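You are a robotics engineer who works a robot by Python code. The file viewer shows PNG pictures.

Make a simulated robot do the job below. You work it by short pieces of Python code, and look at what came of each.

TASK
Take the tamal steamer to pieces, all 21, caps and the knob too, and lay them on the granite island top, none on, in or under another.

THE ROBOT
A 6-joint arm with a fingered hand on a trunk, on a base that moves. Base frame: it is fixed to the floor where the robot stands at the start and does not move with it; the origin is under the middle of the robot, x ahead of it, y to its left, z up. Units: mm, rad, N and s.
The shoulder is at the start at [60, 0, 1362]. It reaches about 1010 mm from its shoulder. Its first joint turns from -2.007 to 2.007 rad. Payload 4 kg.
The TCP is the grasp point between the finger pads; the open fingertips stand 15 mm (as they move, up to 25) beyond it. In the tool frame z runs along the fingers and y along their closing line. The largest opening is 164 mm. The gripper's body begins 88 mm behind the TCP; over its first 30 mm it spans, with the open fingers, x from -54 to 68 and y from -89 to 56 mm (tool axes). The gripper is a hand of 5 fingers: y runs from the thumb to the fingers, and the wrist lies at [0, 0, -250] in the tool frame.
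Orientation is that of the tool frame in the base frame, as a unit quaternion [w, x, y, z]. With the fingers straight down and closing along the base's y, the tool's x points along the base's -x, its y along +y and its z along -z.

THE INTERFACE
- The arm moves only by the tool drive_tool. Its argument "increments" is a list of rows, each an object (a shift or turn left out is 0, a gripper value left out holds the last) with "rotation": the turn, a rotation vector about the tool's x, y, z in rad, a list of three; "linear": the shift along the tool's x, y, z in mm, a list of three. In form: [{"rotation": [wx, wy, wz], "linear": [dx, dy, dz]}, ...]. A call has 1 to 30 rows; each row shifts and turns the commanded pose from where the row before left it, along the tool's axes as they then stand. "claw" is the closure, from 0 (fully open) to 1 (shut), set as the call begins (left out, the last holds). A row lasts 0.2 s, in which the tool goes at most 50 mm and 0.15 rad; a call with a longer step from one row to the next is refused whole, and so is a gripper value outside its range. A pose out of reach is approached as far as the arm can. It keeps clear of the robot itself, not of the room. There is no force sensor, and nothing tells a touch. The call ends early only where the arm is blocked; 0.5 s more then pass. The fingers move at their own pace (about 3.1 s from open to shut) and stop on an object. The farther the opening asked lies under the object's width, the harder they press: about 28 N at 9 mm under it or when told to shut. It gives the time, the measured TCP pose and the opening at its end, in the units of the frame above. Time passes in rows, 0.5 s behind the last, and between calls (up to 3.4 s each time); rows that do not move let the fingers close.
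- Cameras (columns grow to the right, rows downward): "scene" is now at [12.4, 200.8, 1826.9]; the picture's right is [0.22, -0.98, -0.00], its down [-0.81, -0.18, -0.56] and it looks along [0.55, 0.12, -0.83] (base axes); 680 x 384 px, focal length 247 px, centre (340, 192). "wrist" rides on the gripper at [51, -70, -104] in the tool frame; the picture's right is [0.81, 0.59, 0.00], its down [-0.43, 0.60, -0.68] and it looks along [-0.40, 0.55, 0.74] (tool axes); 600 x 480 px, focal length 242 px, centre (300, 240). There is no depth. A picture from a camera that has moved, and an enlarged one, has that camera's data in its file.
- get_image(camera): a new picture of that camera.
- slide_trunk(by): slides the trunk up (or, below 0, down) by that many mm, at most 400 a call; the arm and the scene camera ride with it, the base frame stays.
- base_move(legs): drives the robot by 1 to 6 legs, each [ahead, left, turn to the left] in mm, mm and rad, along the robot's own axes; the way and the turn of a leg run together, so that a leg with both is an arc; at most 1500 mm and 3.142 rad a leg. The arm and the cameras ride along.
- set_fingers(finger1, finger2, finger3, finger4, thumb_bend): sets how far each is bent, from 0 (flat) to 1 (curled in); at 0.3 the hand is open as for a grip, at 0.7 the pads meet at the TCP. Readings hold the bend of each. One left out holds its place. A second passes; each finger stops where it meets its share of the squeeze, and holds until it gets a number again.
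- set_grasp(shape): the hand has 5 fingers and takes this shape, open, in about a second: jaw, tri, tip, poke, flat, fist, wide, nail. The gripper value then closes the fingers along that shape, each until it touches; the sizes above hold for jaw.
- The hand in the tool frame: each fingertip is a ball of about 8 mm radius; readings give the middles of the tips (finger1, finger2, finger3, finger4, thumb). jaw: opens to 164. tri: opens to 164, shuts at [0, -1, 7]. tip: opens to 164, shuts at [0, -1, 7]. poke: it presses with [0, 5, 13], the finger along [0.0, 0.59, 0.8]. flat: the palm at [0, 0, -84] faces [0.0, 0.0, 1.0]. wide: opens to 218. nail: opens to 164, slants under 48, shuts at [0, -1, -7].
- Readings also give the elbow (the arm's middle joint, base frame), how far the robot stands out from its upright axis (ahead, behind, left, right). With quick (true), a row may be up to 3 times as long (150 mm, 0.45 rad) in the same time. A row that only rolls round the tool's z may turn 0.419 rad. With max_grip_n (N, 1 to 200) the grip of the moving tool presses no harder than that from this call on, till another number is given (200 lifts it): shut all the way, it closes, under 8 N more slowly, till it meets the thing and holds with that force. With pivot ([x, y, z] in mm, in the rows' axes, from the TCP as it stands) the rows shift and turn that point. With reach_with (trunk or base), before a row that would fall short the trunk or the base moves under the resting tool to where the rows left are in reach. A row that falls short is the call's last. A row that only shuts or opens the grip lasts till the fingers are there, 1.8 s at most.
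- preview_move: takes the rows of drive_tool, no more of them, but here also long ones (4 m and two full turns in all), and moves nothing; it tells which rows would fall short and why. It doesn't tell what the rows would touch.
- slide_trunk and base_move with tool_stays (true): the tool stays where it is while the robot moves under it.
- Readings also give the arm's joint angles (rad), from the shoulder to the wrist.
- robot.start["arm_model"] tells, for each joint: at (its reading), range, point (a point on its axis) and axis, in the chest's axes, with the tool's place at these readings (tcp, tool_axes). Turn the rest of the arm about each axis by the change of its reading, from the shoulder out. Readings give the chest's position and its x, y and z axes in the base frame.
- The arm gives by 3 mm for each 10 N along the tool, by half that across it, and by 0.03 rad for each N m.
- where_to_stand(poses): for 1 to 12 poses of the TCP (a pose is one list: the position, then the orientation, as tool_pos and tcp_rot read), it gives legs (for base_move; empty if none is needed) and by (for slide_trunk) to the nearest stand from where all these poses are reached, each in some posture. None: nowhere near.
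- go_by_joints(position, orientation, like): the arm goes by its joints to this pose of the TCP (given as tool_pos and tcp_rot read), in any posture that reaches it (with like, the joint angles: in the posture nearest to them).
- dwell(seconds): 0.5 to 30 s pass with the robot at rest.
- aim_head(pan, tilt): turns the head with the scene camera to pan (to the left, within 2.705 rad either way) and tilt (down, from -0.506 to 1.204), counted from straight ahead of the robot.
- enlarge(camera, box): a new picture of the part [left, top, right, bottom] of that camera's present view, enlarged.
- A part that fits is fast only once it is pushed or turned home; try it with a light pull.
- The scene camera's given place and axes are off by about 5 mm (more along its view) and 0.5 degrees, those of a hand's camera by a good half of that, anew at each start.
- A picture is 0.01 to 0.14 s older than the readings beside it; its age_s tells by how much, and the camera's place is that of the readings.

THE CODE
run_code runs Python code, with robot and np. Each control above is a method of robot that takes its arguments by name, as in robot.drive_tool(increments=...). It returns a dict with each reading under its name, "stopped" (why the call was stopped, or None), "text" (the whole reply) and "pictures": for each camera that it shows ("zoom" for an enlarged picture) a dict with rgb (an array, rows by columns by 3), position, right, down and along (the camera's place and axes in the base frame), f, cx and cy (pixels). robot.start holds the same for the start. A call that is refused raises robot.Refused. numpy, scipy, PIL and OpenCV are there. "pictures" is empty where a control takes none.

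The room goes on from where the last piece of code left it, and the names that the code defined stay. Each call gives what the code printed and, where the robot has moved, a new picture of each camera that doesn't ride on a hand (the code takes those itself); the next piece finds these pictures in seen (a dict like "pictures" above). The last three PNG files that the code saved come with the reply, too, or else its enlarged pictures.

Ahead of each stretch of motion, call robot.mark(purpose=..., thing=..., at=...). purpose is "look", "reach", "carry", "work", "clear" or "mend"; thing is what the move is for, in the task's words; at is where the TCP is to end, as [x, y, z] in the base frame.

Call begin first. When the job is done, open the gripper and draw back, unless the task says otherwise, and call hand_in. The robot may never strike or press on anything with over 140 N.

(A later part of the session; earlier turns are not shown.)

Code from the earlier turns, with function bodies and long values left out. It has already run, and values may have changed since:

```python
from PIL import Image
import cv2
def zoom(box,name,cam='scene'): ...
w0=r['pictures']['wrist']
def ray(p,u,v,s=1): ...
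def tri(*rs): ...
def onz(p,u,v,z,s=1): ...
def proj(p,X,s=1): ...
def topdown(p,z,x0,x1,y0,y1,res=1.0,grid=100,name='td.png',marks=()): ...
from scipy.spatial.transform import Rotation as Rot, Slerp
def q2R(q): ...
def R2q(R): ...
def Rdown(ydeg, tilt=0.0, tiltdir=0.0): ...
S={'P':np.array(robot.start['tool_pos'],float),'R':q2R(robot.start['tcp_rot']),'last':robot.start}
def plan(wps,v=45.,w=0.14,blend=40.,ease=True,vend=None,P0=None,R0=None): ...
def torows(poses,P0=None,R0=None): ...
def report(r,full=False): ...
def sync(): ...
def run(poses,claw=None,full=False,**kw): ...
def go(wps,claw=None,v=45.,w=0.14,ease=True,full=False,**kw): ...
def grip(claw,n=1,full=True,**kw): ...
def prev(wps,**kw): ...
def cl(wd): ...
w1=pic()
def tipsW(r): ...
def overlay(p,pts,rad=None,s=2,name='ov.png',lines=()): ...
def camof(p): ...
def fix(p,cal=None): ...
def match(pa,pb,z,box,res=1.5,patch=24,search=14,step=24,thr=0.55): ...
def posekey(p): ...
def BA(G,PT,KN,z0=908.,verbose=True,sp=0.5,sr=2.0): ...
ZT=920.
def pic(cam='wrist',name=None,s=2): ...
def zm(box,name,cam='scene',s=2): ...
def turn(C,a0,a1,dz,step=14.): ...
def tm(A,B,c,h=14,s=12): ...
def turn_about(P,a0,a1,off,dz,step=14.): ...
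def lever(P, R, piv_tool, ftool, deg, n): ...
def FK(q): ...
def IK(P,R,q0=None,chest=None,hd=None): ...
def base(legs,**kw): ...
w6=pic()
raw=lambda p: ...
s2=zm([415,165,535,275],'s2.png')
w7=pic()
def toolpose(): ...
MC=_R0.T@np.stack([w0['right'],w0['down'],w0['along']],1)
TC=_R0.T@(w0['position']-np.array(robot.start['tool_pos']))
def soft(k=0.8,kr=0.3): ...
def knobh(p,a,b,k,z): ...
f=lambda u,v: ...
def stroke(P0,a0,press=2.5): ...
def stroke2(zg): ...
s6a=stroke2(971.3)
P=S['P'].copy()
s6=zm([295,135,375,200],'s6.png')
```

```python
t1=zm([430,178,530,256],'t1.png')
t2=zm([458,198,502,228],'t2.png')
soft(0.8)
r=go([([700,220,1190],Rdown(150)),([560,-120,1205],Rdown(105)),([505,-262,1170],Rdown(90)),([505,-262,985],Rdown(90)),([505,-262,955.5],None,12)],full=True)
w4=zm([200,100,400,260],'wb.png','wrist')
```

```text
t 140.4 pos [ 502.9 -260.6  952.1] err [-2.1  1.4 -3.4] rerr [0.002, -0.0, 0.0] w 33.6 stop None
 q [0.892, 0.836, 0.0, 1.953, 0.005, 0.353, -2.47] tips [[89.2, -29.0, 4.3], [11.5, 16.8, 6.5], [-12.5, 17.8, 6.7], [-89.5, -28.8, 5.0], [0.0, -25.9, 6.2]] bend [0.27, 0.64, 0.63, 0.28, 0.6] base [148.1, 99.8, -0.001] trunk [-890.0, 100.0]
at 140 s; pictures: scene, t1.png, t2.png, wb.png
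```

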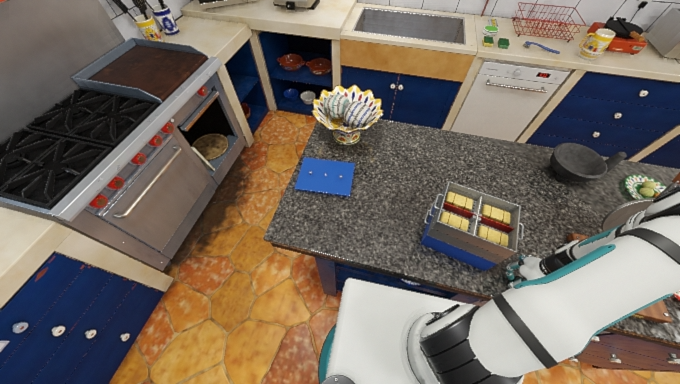

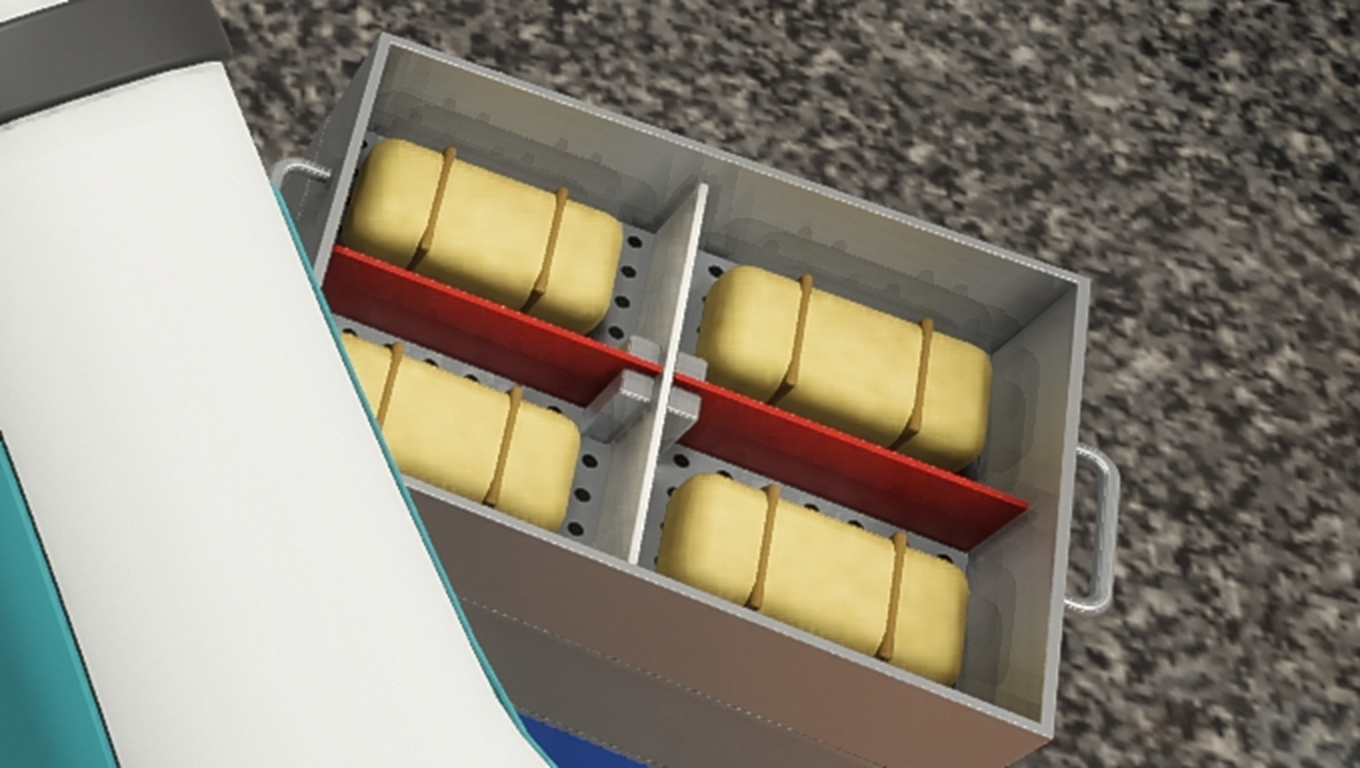

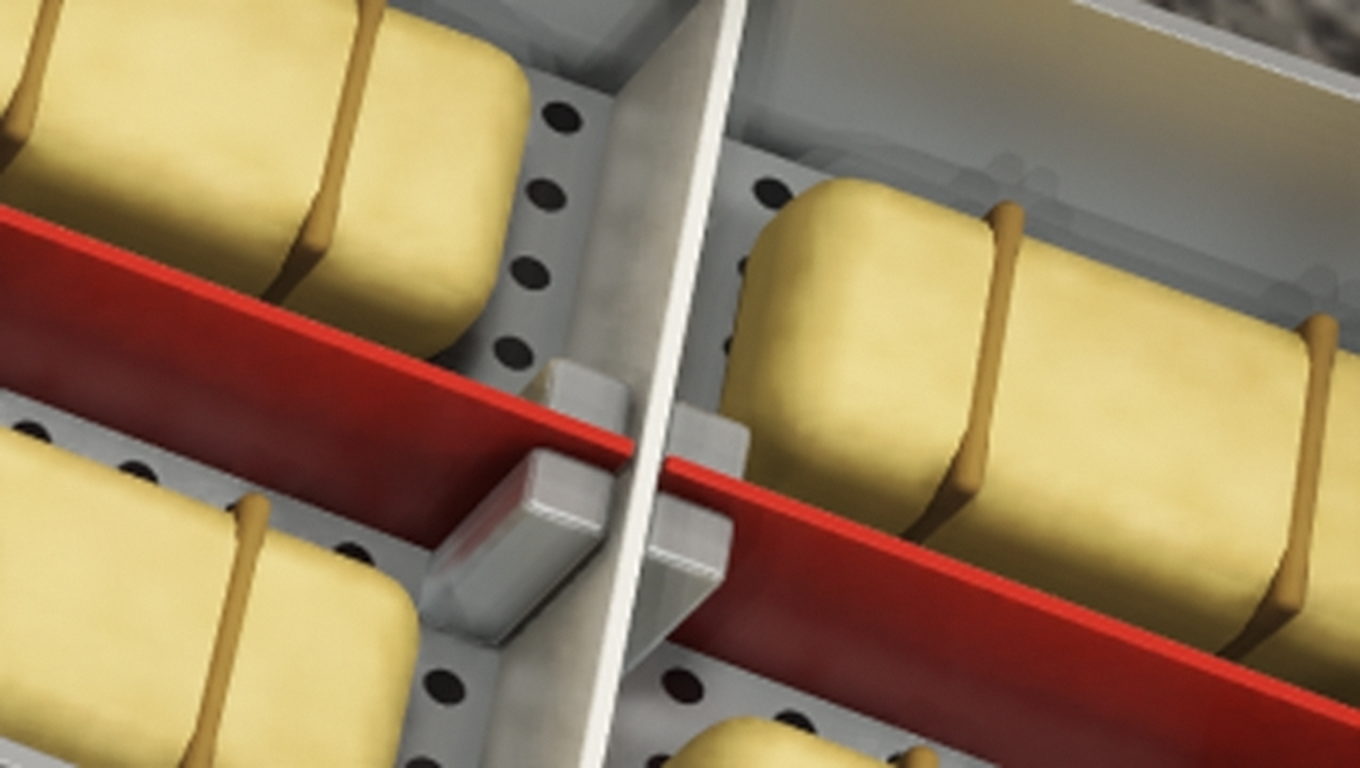

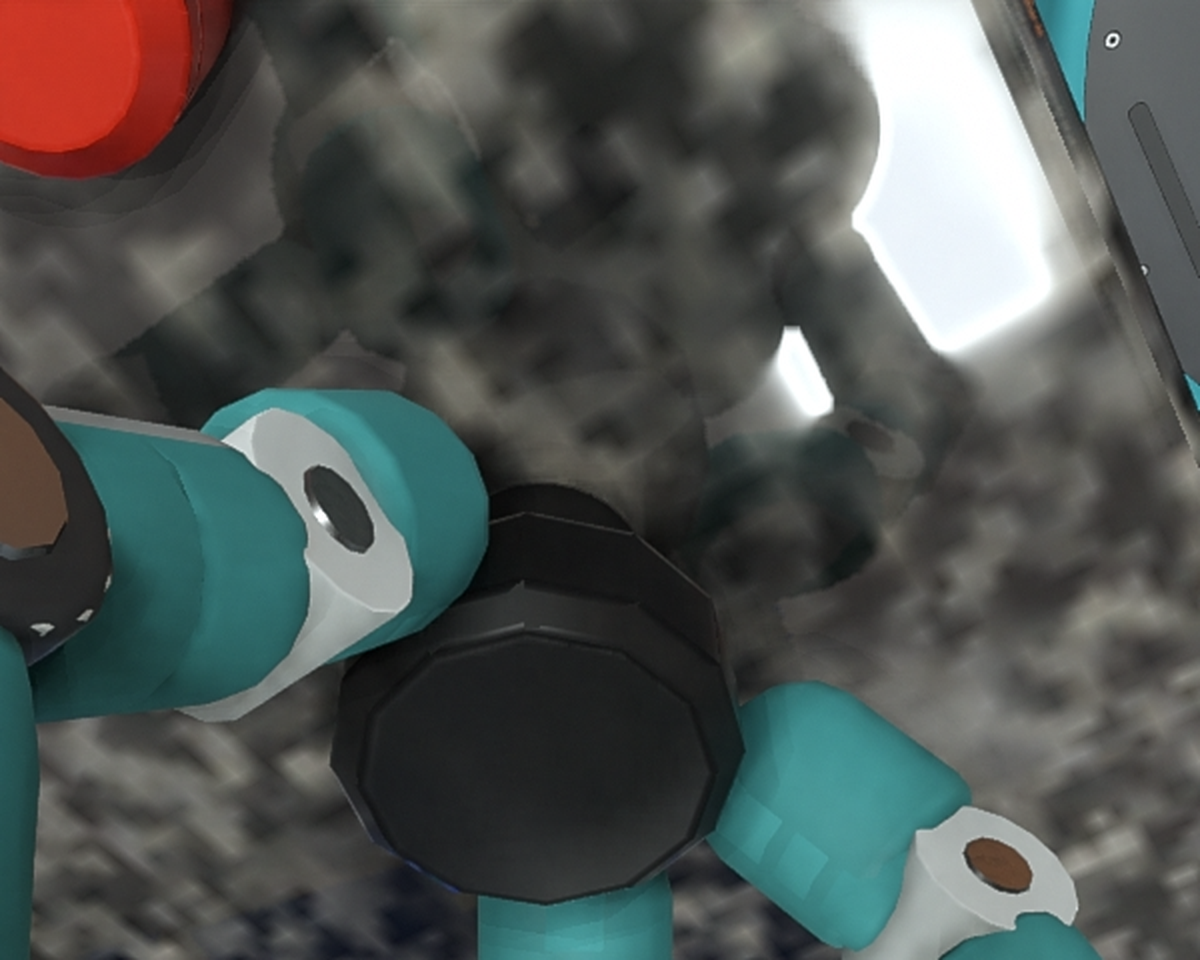

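```python
def toolcam(p):
    p=fix(p); raw_=p['raw']; M=np.stack([raw_['right'],raw_['down'],raw_['along']],1); R=M@MC.T; P=raw_['position']-R@TC
    q=dict(p); q.update(position=R.T@(p['position']-P),right=R.T@p['right'],down=R.T@p['down'],along=R.T@p['along']); return q
def onplane(p,u,v,n,c,s=2):
    o,d=ray(p,u,v,s); n=np.array(n,float); return o+d*(c-o@n)/(d@n)
for nm,p,pts in [('open',w0,[(247,275),(278,131)]),('55',w1,[(349,327),(483,338)]),('63',w6,[(327,314),(469,325)]),('33',w7,[(406,364),(523,379)])]:
    t=toolcam(p); print(nm,[onplane(t,*uv,[1,0,0],11.5) for uv in pts])
t=toolcam(w1); az=np.radians(54); n=np.array([np.sin(az),-np.cos(az),0]); X=onplane(t,776,501,n,10); print('f2 dip',X,np.hypot(*(X-10*n)[:2]))
az=np.radians(-18); n=np.array([np.sin(az),-np.cos(az),0])
for p,pts in [(w1,[(1001,243),(1065,10)]),(w0,[(908,280),(882,135)]),(w7,[(925,272),(903,118)])]:
    t=toolcam(p)
    for uv in pts: X=onplane(t,*uv,n,10); print('f1',np.hypot(*(X-10*n)[:2]).round(1),X[2].round(1))
ZR=1117.
c=[onz(t1,*uv,ZR,2) for uv in [(385,33),(1090,279),(1053,738)]]; print(c,np.linalg.norm(c[0]-c[1]),np.linalg.norm(c[1]-c[2]))
TCEN=(c[0]+c[2])/2; ub=(c[0]-c[1])/np.linalg.norm(c[0]-c[1]); ua=np.array([ub[1],-ub[0],0]); print(TCEN,np.degrees(np.arctan2(ua[1],ua[0])))
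loc=lambda X: np.array([(X-TCEN)@ua,(X-TCEN)@ub,X[2]])
print('white top far',loc(onplane(t1,703,185,ub,TCEN@ub)),'white mid',loc(onplane(t2,650,455,ub,TCEN@ub)),'white foot',loc(onplane(t2,615,97,ub,TCEN@ub+1.2)))
print('red top end',loc(onplane(t1,1028,505,ua,TCEN@ua)),'red foot',loc(onplane(t1,970,549,ua,TCEN@ua-1.2)),'red mid',loc(onplane(t2,668,462,ua,TCEN@ua)))
print('post',loc(onplane(t2,540,450,ua,TCEN@ua-1.5)),loc(onplane(t2,610,474,ua,TCEN@ua-1.5)))
```

```text
open [array([ 11.5 , -74.66, -48.75]), array([ 11.5 , -85.44, -21.01])]
55 [array([ 11.5 , -64.81, -43.74]), array([ 11.5, -48.1, -19.3])]
63 [array([ 11.5 , -67.33, -44.71]), array([ 11.5 , -51.35, -19.76])]
33 [array([ 11.5 , -57.07, -41.51]), array([ 11.5 , -37.63, -19.04])]
f2 dip [36.1  32.67 -9.6 ] 47.64614943056277
f1 80.6 -51.3
f1 100.7 -28.2
f1 73.9 -46.0
f1 85.3 -15.6
f1 75.4 -47.0
f1 87.9 -16.9
[array([ 757.04,   23.82, 1117.  ]), array([ 701.09, -206.4 , 1117.  ]), array([ 528.05, -164.51, 1117.  ])] 236.92225703325533 178.03804976072632
[ 642.54  -70.35 1117.  ] -13.66034713919362
white top far [  84.75   -0.   1101.57] white mid [   1.1   -0.  1102.4] white foot [  84.35    1.2  1067.93]
red top end [  -0.   -112.31 1104.08] red foot [  -1.2  -112.11 1071.8 ] red mid [  -0.     -1.78 1103.77]
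post [  -1.5    11.75 1098.61] [  -1.5     3.11 1099.04]
at 140 s; pictures: none, as the robot has not moved
```

```python
YA=-13.66
ua=np.array([np.cos(np.radians(YA)),np.sin(np.radians(YA)),0]);ub=np.array([-ua[1],ua[0],0]);TCEN=np.array([642.5,-70.4,0])
W=lambda a,b,z: TCEN+a*ua+b*ub+[0,0,z]
loc=lambda X: np.array([(X-TCEN)@ua,(X-TCEN)@ub,X[2]])
robot.mark(purpose='clear',thing='black knob',at=[505,-262,1000])
r=grip(cl(54),full=False)
soft(0.8)
r=go([([503,-262,990],None,25)],ease=False)
robot.mark(purpose='reach',thing='white divider (upper tier)',at=W(45,1.5,1104).tolist())
r=go([([505,-262,1160],None),([560,-200,1200],Rdown(85)),(W(45,1.5,1175),Rdown(YA+90))],claw=cl(16),full=True)
w10=pic()
sk=zm([500,260,580,310],'sk.png')
```

```text
t 142.1 pos [ 502.9 -260.6  952.3] err [-2.1  1.4 -3.2] rerr [0.002, -0.0, 0.0] w 55.0 stop None
t 143.0 pos [ 503.1 -260.5  989.6] err [ 0.1  1.5 -0.4] rerr [0.001, -0.002, -0.0] w 55.0 stop None
t 146.5 pos [ 686.4  -77.5 1177.1] err [-0.18  2.07  2.1 ] rerr [0.002, -0.004, -0.002] w 16.7 stop None
 q [0.365, 0.417, 0.0, 1.885, 0.005, 0.834, -1.698] tips [[111.9, -36.3, -10.3], [9.7, 12.9, 6.6], [-9.5, 13.2, 6.2], [-111.5, -36.0, -9.6], [-0.2, -16.5, 6.1]] bend [0.0, 0.66, 0.66, 0.0, 0.66] base [148.1, 99.8, -0.001] trunk [-890.0, 100.0]
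at 147 s; pictures: scene, wrist.png, sk.png
```

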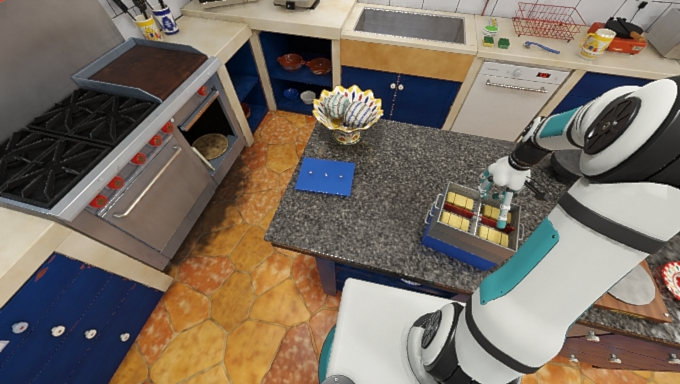

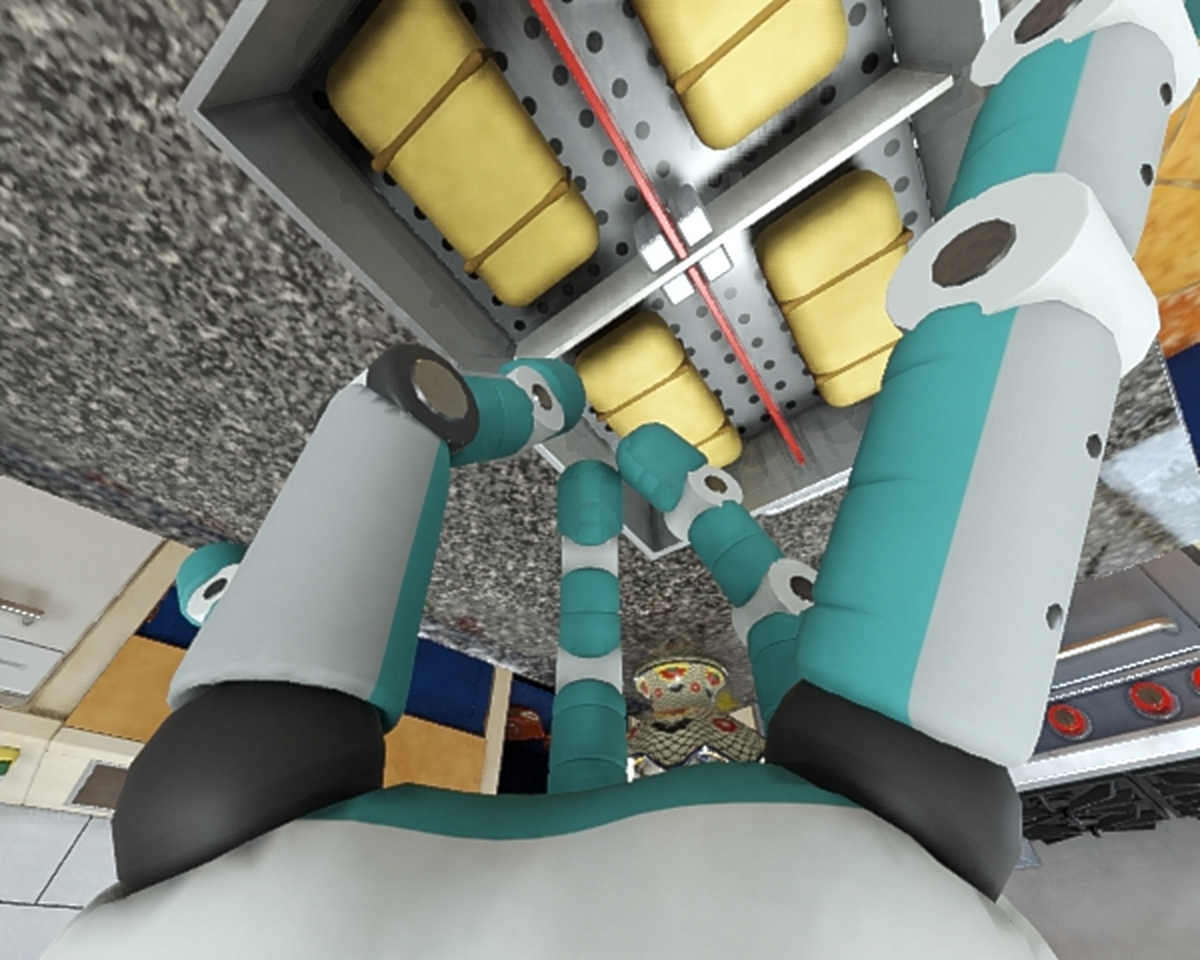

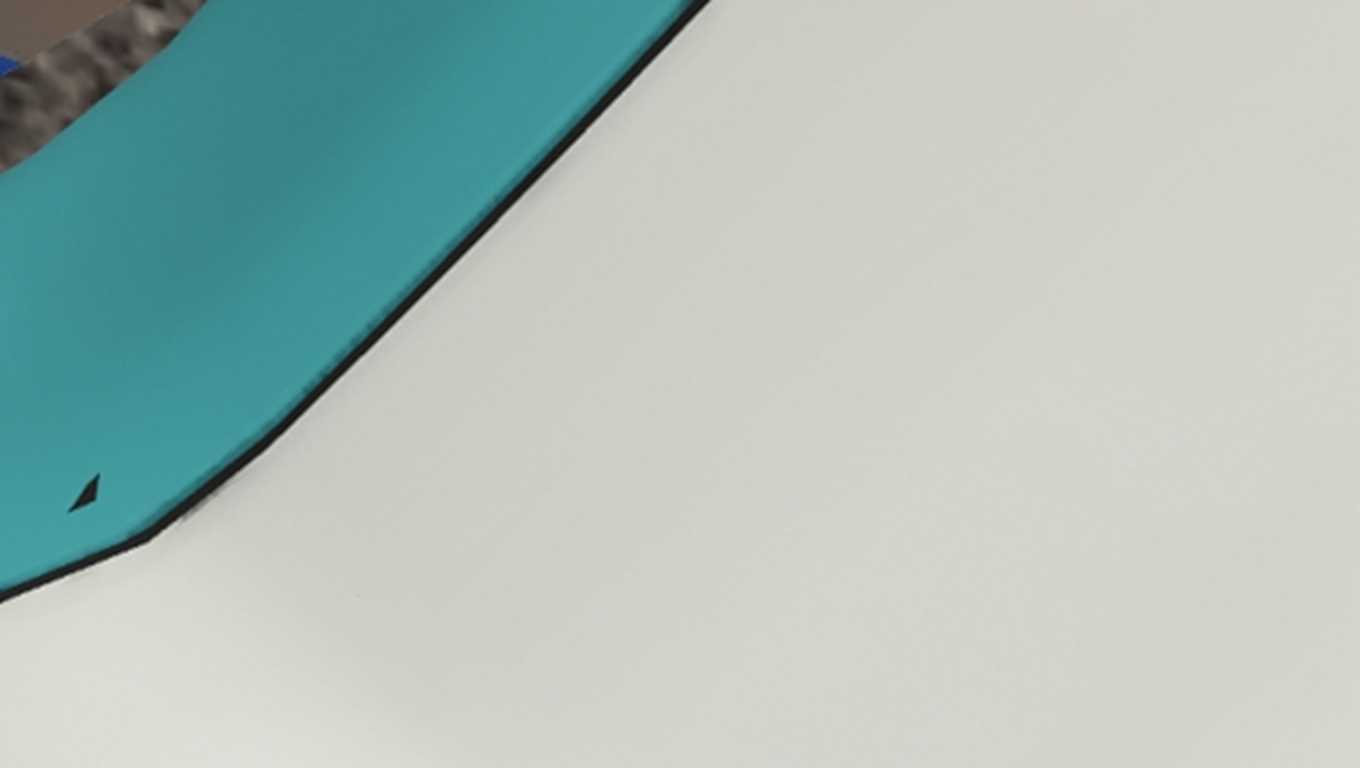

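```python
for n,(p,a),b in [('rimFR',(t1,(1090,279)),(178,104)),('rimFL',(t1,(385,33)),(655,558)),('cross',(t2,(650,455)),(688,262)),('whitefar',(t1,(703,185)),(518,354)),
   ('tie o far',(t1,(928,322)),(379,163)),('tie o near',(t1,(913,430)),(481,57)),('tie i far',(t1,(808,279)),(471,266)),('tie i near',(t1,(790,386)),(565,181)),('post NL',(t2,(570,487)),(714,263))]:
    X,e=tri(ray(p,*a,2),ray(w10,*b,2)); print(n,loc(X),e)
def tierview(p,z,name,res=0.25,ext=(110,140)):
    H=int(2*ext[0]/res);Wd=int(2*ext[1]/res)
    a=ext[0]-(np.arange(H)+.5)*res;b=ext[1]-(np.arange(Wd)+.5)*res
    A,B=np.meshgrid(a,b,indexing='ij');V=TCEN+A[...,None]*ua+B[...,None]*ub+[0,0,z]-p['position'];zz=V@p['along']
    u=(V@p['right']/zz*p['f']+p['cx']-.5).astype('f4');v=(V@p['down']/zz*p['f']+p['cy']-.5).astype('f4');u[zz<=0]=-9
    im=cv2.remap(np.ascontiguousarray(p['rgb']),u,v,cv2.INTER_CUBIC);ov=im.copy()
    for t in range(-140,141,20):
        cv2.line(ov,(0,int((ext[0]-t)/res)),(Wd,int((ext[0]-t)/res)),(0,255,255),1);cv2.line(ov,(int((ext[1]-t)/res),0),(int((ext[1]-t)/res),H),(0,255,255),1)
    im=cv2.addWeighted(im,.6,ov,.4,0)
    for t in range(-140,141,20):
        cv2.putText(im,str(t),(2,int((ext[0]-t)/res)-2),0,.45,(0,255,255),1);cv2.putText(im,str(t),(int((ext[1]-t)/res)+2,12),0,.45,(0,255,255),1)
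    Image.fromarray(im).save(name)
tierview(w10,1084,'tv1.png'); tierview(s2,1086,'tv2.png')
```

```text
rimFR [  88.75 -118.2  1117.3 ] [0.0, 0.0]
rimFL [  88.55  118.57 1116.96] [0.4, 0.4]
cross [   0.91    0.38 1102.95] [0.2, 0.2]
whitefar [  80.5    -2.82 1098.3 ] [6.1, 6.1]
tie o far [  67.21  -81.2  1093.36] [0.2, 0.2]
tie o near [  21.97  -80.75 1092.28] [0.4, 0.4]
tie i far [  66.6   -41.36 1094.  ] [0.2, 0.2]
tie i near [  22.17  -42.01 1091.12] [0.0, 0.0]
post NL [  -5.99    7.65 1099.37] [0.0, 0.0]
at 147 s; pictures: tv1.png, tv2.png
```

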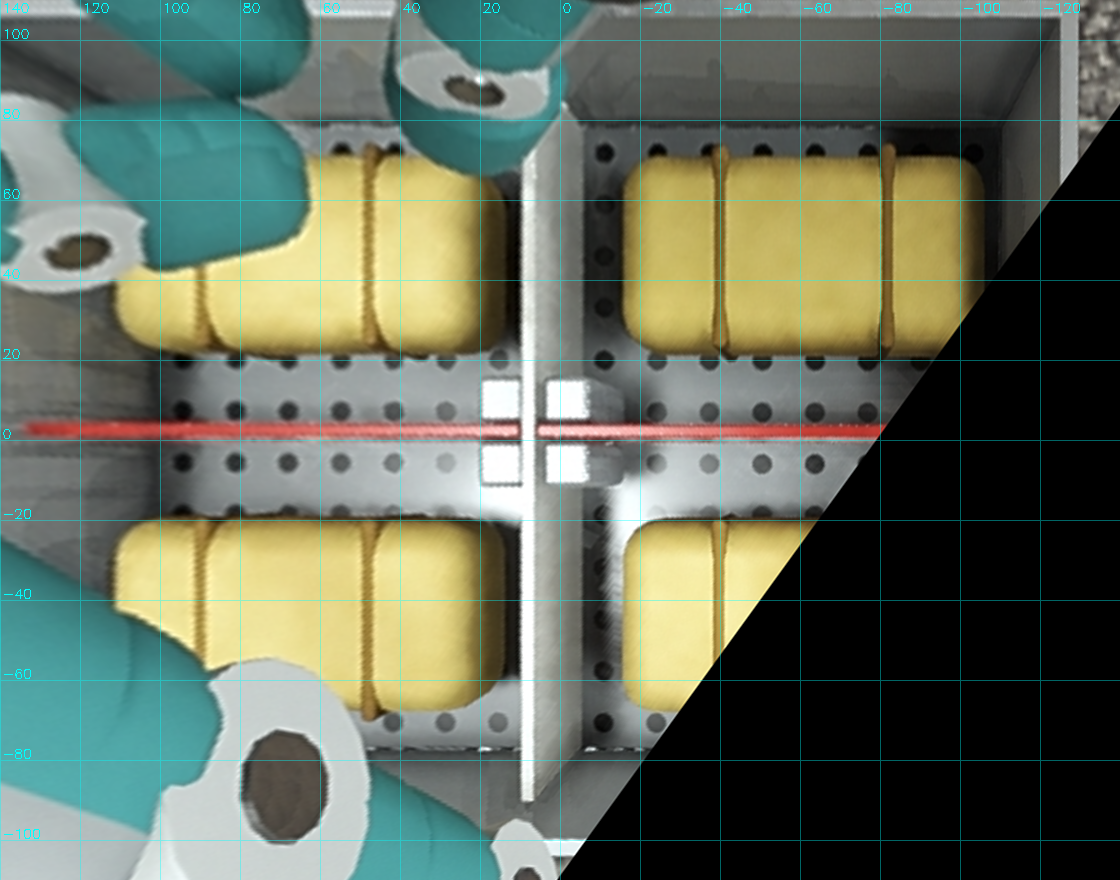

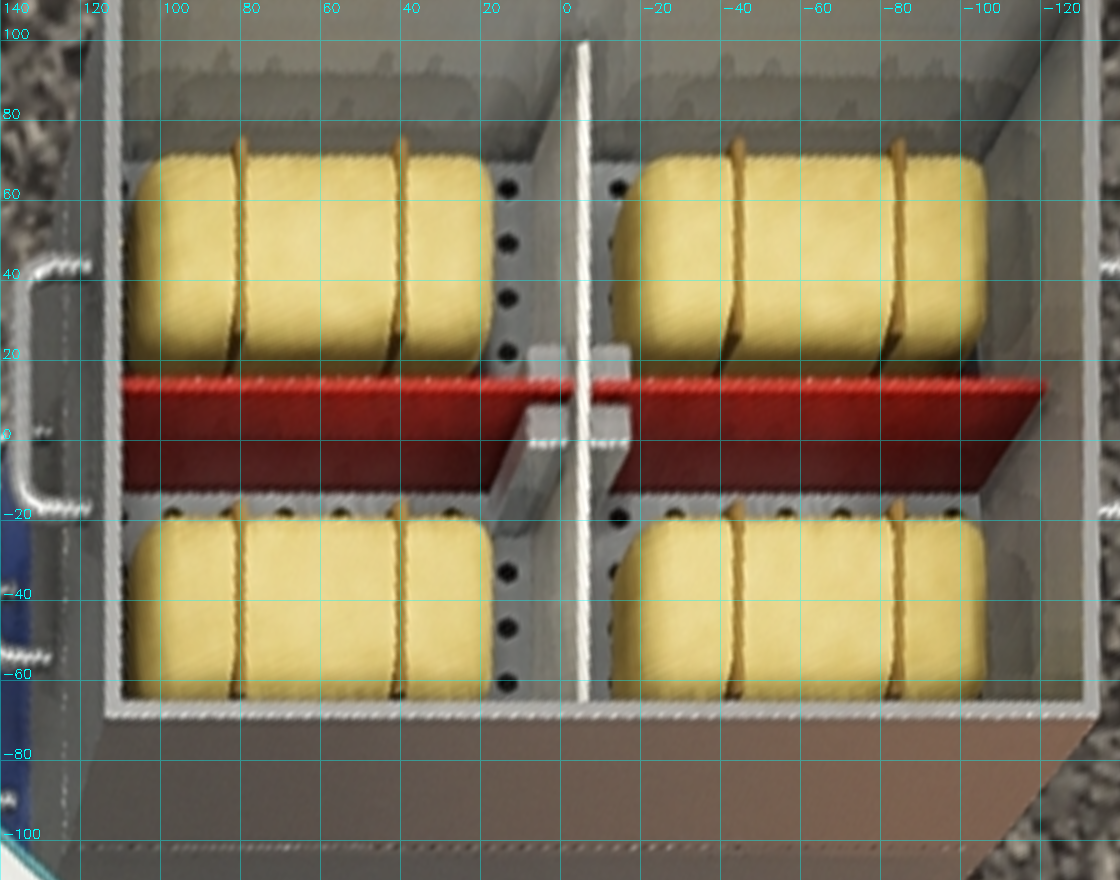

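```python
soft(0.8)
r=go([(W(45,1.8,1125),Rdown(YA+90),25),(W(45,1.8,1103),Rdown(YA+90),10)],full=True)
print(loc(np.array(r['tool_pos'])))
w11=zm([200,130,400,290],'wb.png','wrist')
r=grip(1.0,n=1,max_grip_n=15)
w12=pic()
```

```text
t 148.2 pos [ 686.6  -83.3 1105.5] err [-0.05 -4.02  2.5 ] rerr [-0.004, -0.002, -0.0] w 17.1 stop None
 q [0.37, 0.553, 0.0, 1.89, -0.003, 0.693, -1.698] tips [[111.9, -36.3, -10.3], [9.7, 12.9, 6.6], [-9.5, 13.2, 6.2], [-111.5, -36.0, -9.6], [0.2, -10.7, 4.4]] bend [0.0, 0.66, 0.66, 0.0, 0.66] base [148.1, 99.8, -0.001] trunk [-890.0, 100.0]
[  45.9    -2.12 1105.5 ]
t 149.6 pos [ 686.3  -82.6 1103.4] err [-0.35 -3.32  0.4 ] rerr [0.002, -0.002, -0.002] w 8.8 stop None
 q [0.37, 0.559, 0.0, 1.892, 0.005, 0.689, -1.707] tips [[99.6, -32.2, 0.0], [5.9, 9.0, 6.4], [-5.3, 8.2, 5.9], [-102.5, -33.5, -0.3], [0.1, -5.0, 2.4]] bend [0.17, 0.69, 0.7, 0.15, 0.68] base [148.2, 99.8, -0.001] trunk [-890.0, 100.0]
at 150 s; pictures: scene, wb.png, wrist.png
```

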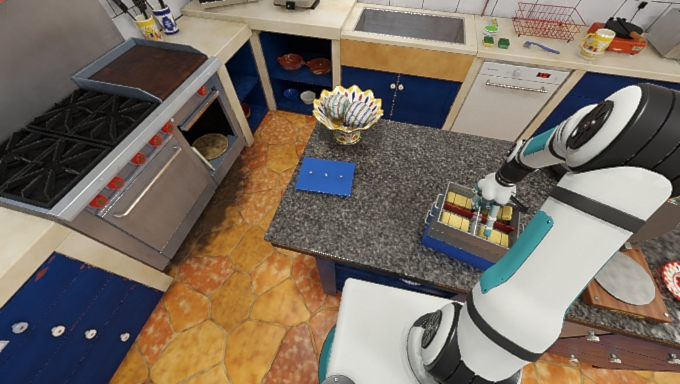

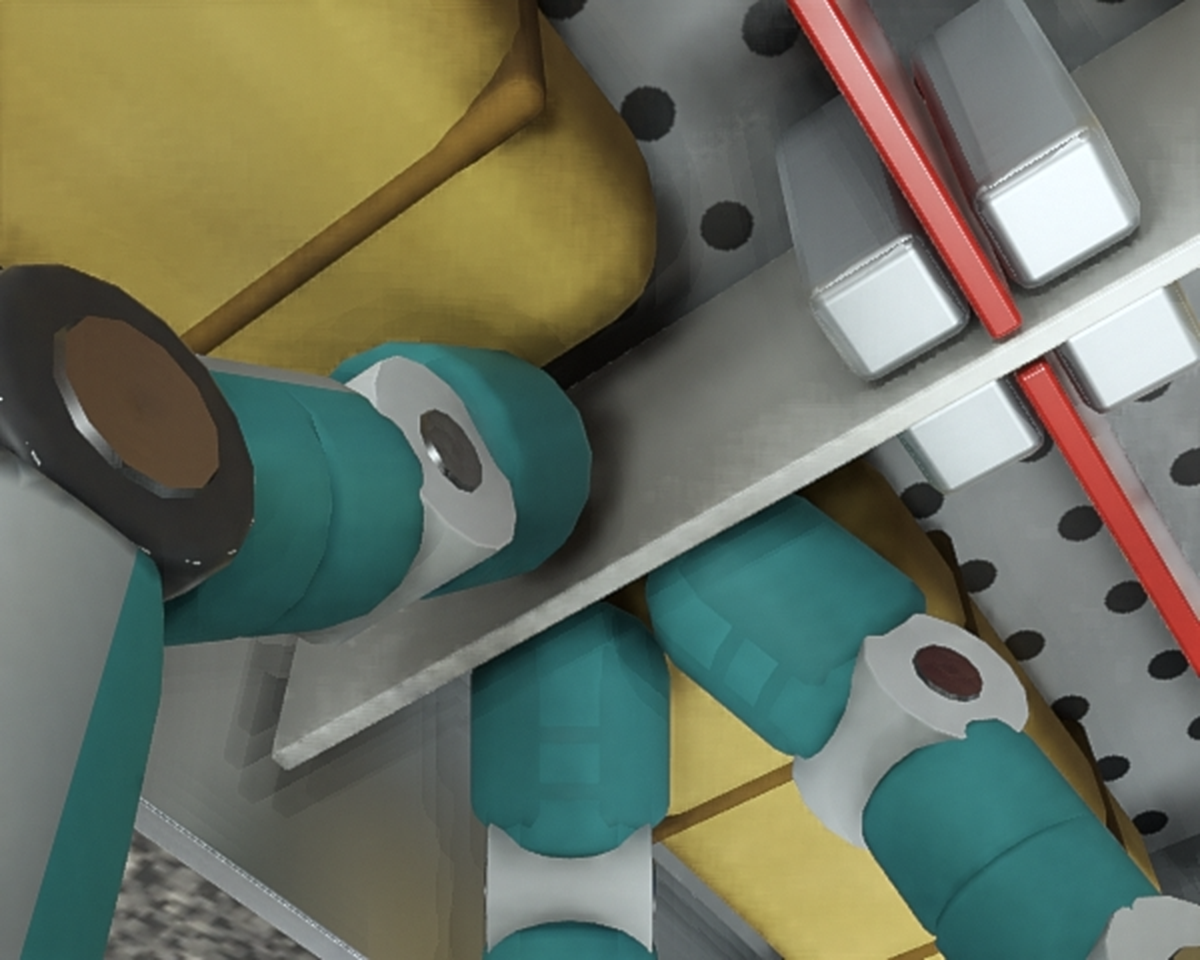

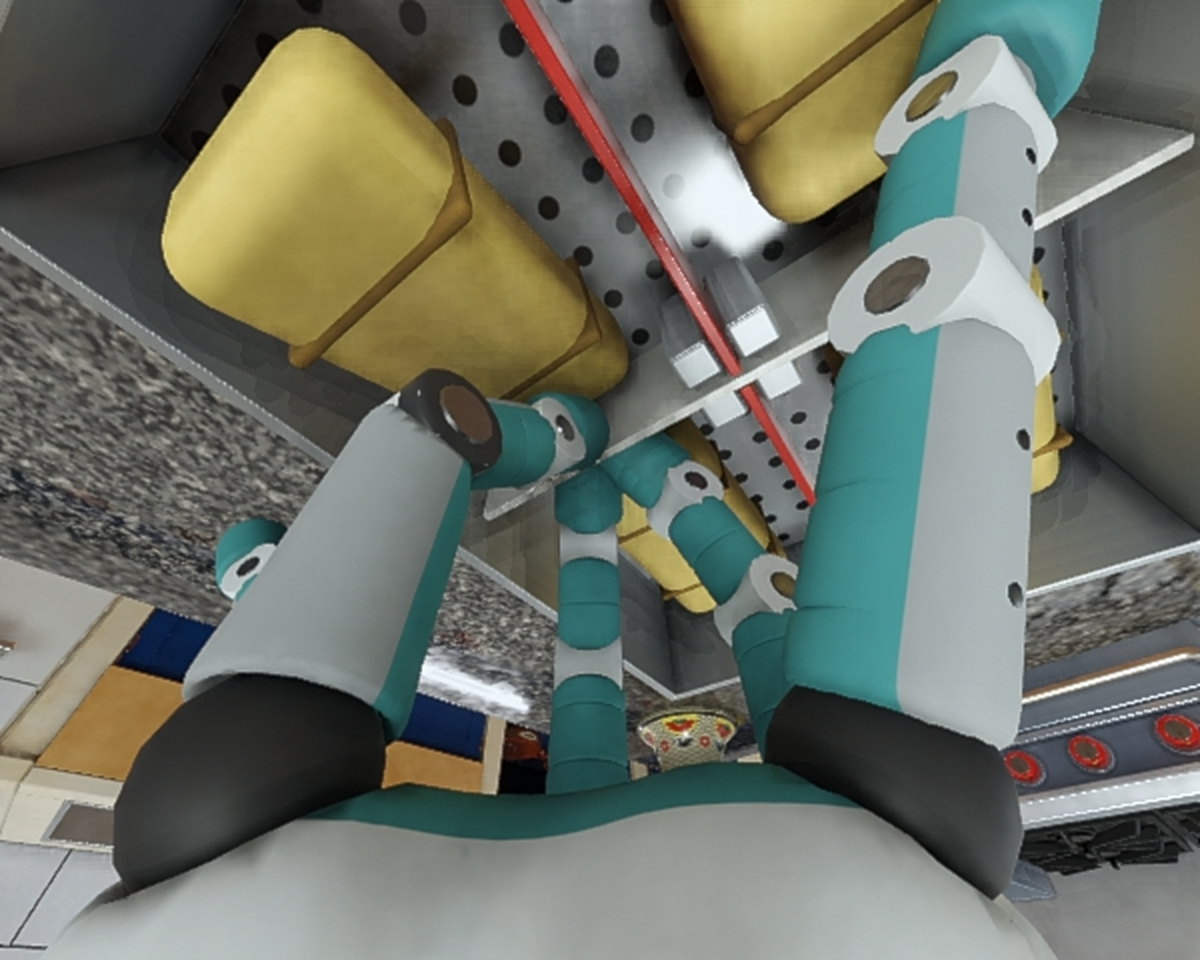

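```python
robot.mark(purpose='work',thing='white divider (upper tier)',at=W(45,0,1165).tolist())
P=S['P'].copy()
r=go([(P+[0,2,15],None,7),(P+[0,2,62],None,14)],full=True)
w12=pic()
s12=zm([430,165,530,250],'s12.png')
```

```text
t 151.5 pos [ 686.   -79.4 1164.5] err [-0.65 -2.12 -0.5 ] rerr [0.002, -0.002, -0.002] w 8.2 stop None
 q [0.367, 0.442, 0.0, 1.885, 0.003, 0.812, -1.702] tips [[89.3, -28.8, 5.2], [5.9, 9.0, 6.4], [-5.3, 8.2, 5.9], [-95.1, -30.7, 3.3], [0.2, -5.7, 2.8]] bend [0.27, 0.7, 0.7, 0.2, 0.68] base [148.1, 99.8, -0.001] trunk [-890.0, 100.0]
at 152 s; pictures: scene, wrist.png, s12.png
```

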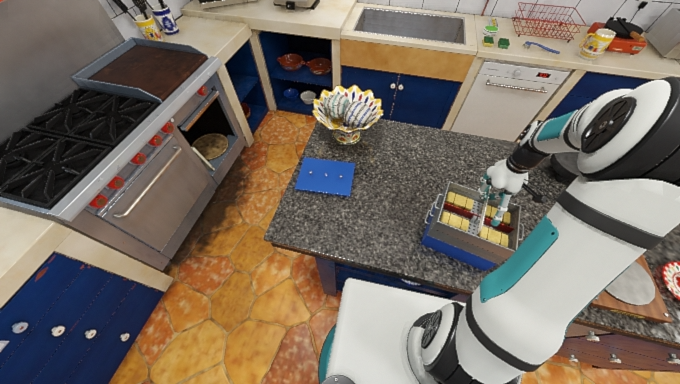

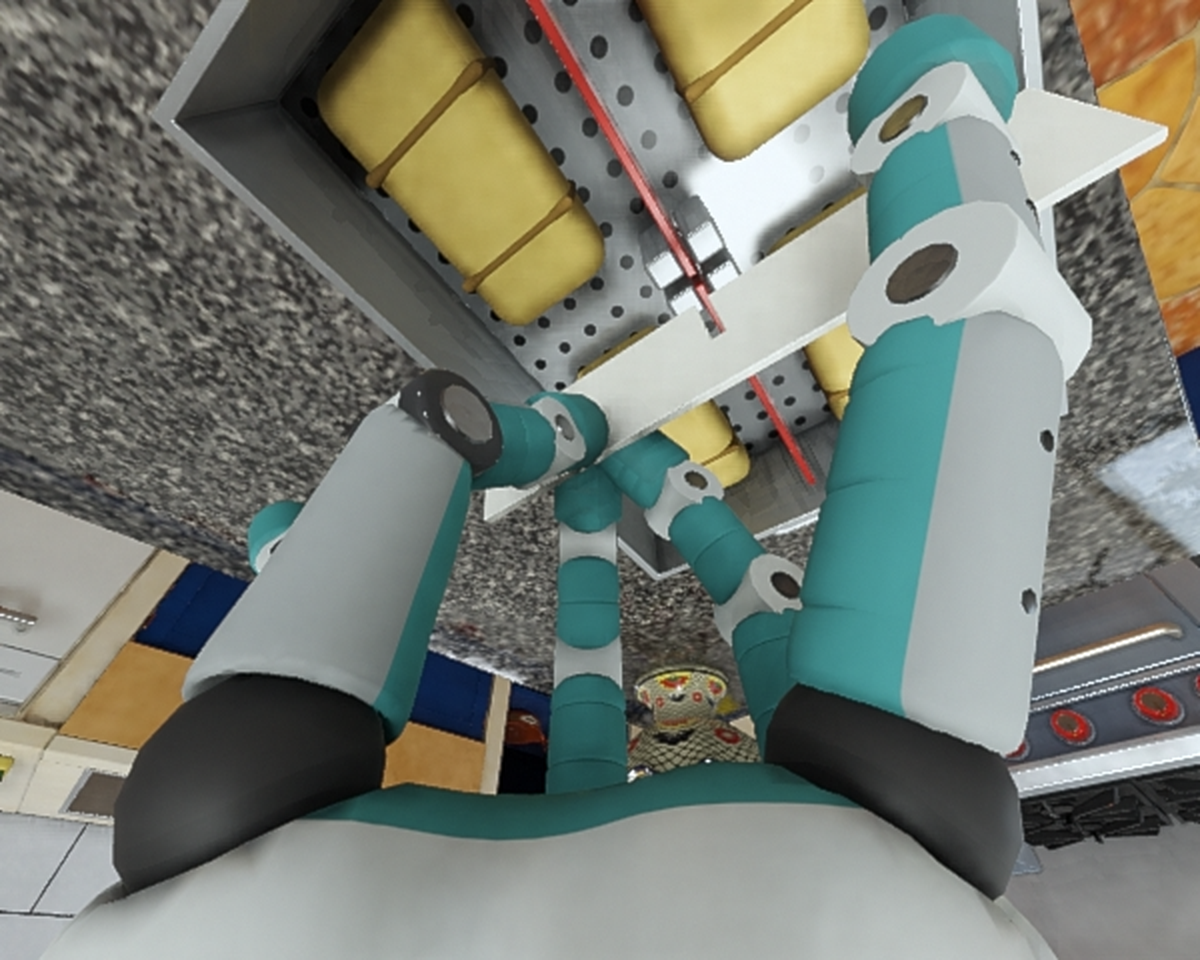

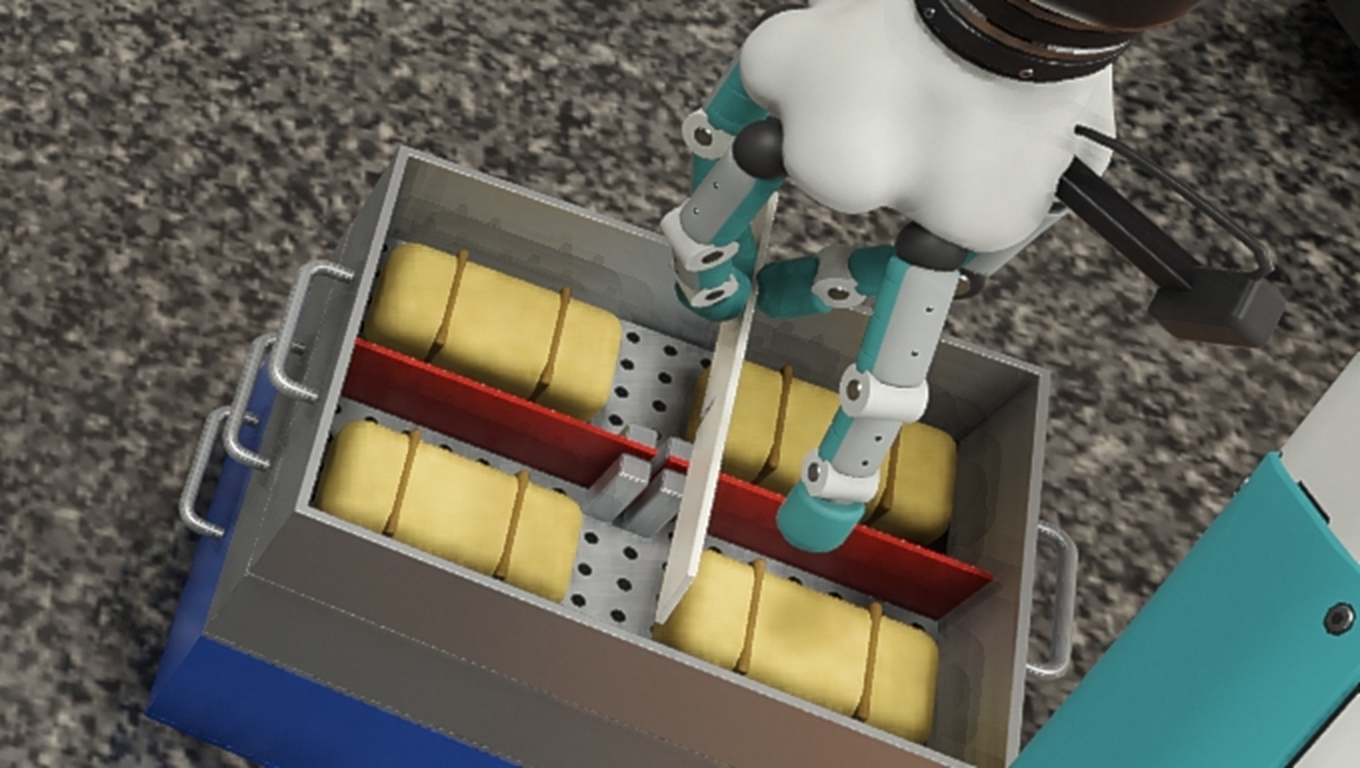

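```python
Pm,Rm=toolpose()
for n,a,b in [('top near',(693,575),(1165,133)),('bot near',(660,621),(1027,89)),('top far',(774,195),(487,519))]:
    X,e=tri(ray(s12,*a,2),ray(w12,*b,2)); print(n,Rm.T@(X-Pm),e)
Rl=Rdown(-2,32,-2)
for P in ([1040,140,950],[1030,140,935],[975,190,950],[1020,-100,935]):
    q,e=IK(P,Rl); print(P,q,e,[ (p+S['last']['chest position']).round() for p in (FK(q)[2][3],FK(q)[2][5])])
```

```text
top near [126.63   1.35   6.09] [0.8, 0.8]
bot near [125.23  -3.97  41.03] [0.4, 0.4]
top far [-38.1   -1.47  -0.92] [0.2, 0.2]
[1040, 140, 950] [-0.06  1.41  0.    0.83 -0.15  0.35  0.22] 0.0 [array([ 566.,  123., 1381.]), array([ 908.,  145., 1163.])]
[1030, 140, 935] [-0.06  1.41  0.    0.87 -0.17  0.31  0.25] 0.0 [array([ 566.,  123., 1381.]), array([ 898.,  145., 1148.])]
[975, 190, 950] [-0.15  1.23  0.    1.21 -0.56  0.18  0.71] 0.0 [array([ 554.,  152., 1445.]), array([ 843.,  195., 1163.])]
[1020, -100, 935] [ 0.28  1.48  0.    0.73  0.33  0.41 -0.52] 0.0 [array([ 553.,    2., 1356.]), array([ 888.,  -95., 1148.])]
at 152 s; pictures: none, as the robot has not moved
```

```python
def soft(k=0.5,kr=0.25):
    r=S['last'];P=np.array(r['tool_pos']);R=q2R(r['tcp_rot'])
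    S['P']=S['P']+k*(P-S['P']); S['R']=Rot.from_rotvec(kr*Rot.from_matrix(R@S['R'].T).as_rotvec()).as_matrix()@S['R']
def laypose(tA,tB,bA,edge_xy,az,lean,gap=0.8):
    # tA,tB: top corners (+x, -x ends), bA: bottom corner of the +x end, all in the tool frame
    tA,tB,bA=map(lambda v:np.array(v,float),(tA,tB,bA))
    e1=tA-tB;L=np.linalg.norm(e1);e1/=L;e3=bA-tA;e3-=e1*(e3@e1);h=np.linalg.norm(e3);e3/=h
    Rp=np.stack([e1,np.cross(e3,e1),e3],1); R=Rdown(az,lean,az)@Rp.T
    mid=(tA+tB)/2+h*e3
    return np.array([edge_xy[0],edge_xy[1],ZT+gap+1.2*np.sin(np.radians(lean))])-R@mid,R
Pl,Rl=laypose([126.6,1.35,6.1],[-38.1,-1.5,-0.9],[125.2,-4,41],(1062,180),3,26)
print(Pl,Rl[:,2],IK(Pl,Rl))
print([ (Pl+Rl@np.array(t)).round(1) for t in S['last']['fingertips']], Pl+Rl@np.array([0,-25,6]))
robot.mark(purpose='carry',thing='white divider (upper tier)',at=Pl.tolist())
soft()
r=go([(S['P']+[5,5,25],None,30),([800,60,1185],Rdown(35,8,3)),([960,110,1080],Rdown(8,24,3)),(Pl+[-10,-5,50],Rl),(Pl+[0,0,18],Rl,20)],full=True)
w13=pic()
s13=zm([360,120,460,180],'s13.png')
```

```text
[1049.13  134.95  954.16] [ 0.57  0.07 -0.82] (array([-0.02,  1.41,  0.  ,  0.83,  0.2 ,  0.3 , -0.23]), 0.0)
[array([1020.4,  222.5,  935.7]), array([1059.6,  141.8,  954.2]), array([1059.7,  130.6,  953.8]), array([1034.4,   38.7,  931.6]), array([1046. ,  135. ,  948.6])] [1032.03  133.88  934.99]
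t 155.9 pos [1050.2  134.7  974.2] err [ 1.07 -0.25  2.04] rerr [-0.001, 0.002, -0.002] w 8.2 stop None
 q [-0.021, 1.358, 0.0, 0.874, 0.194, 0.311, -0.227] tips [[89.3, -28.8, 5.2], [7.1, 7.2, 5.6], [-5.3, 8.2, 5.9], [-95.1, -30.7, 3.3], [0.2, -5.7, 2.8]] bend [0.27, 0.7, 0.7, 0.2, 0.68] base [148.1, 99.8, -0.001] trunk [-890.0, 100.0]
at 156 s; pictures: scene, wrist.png, s13.png
```

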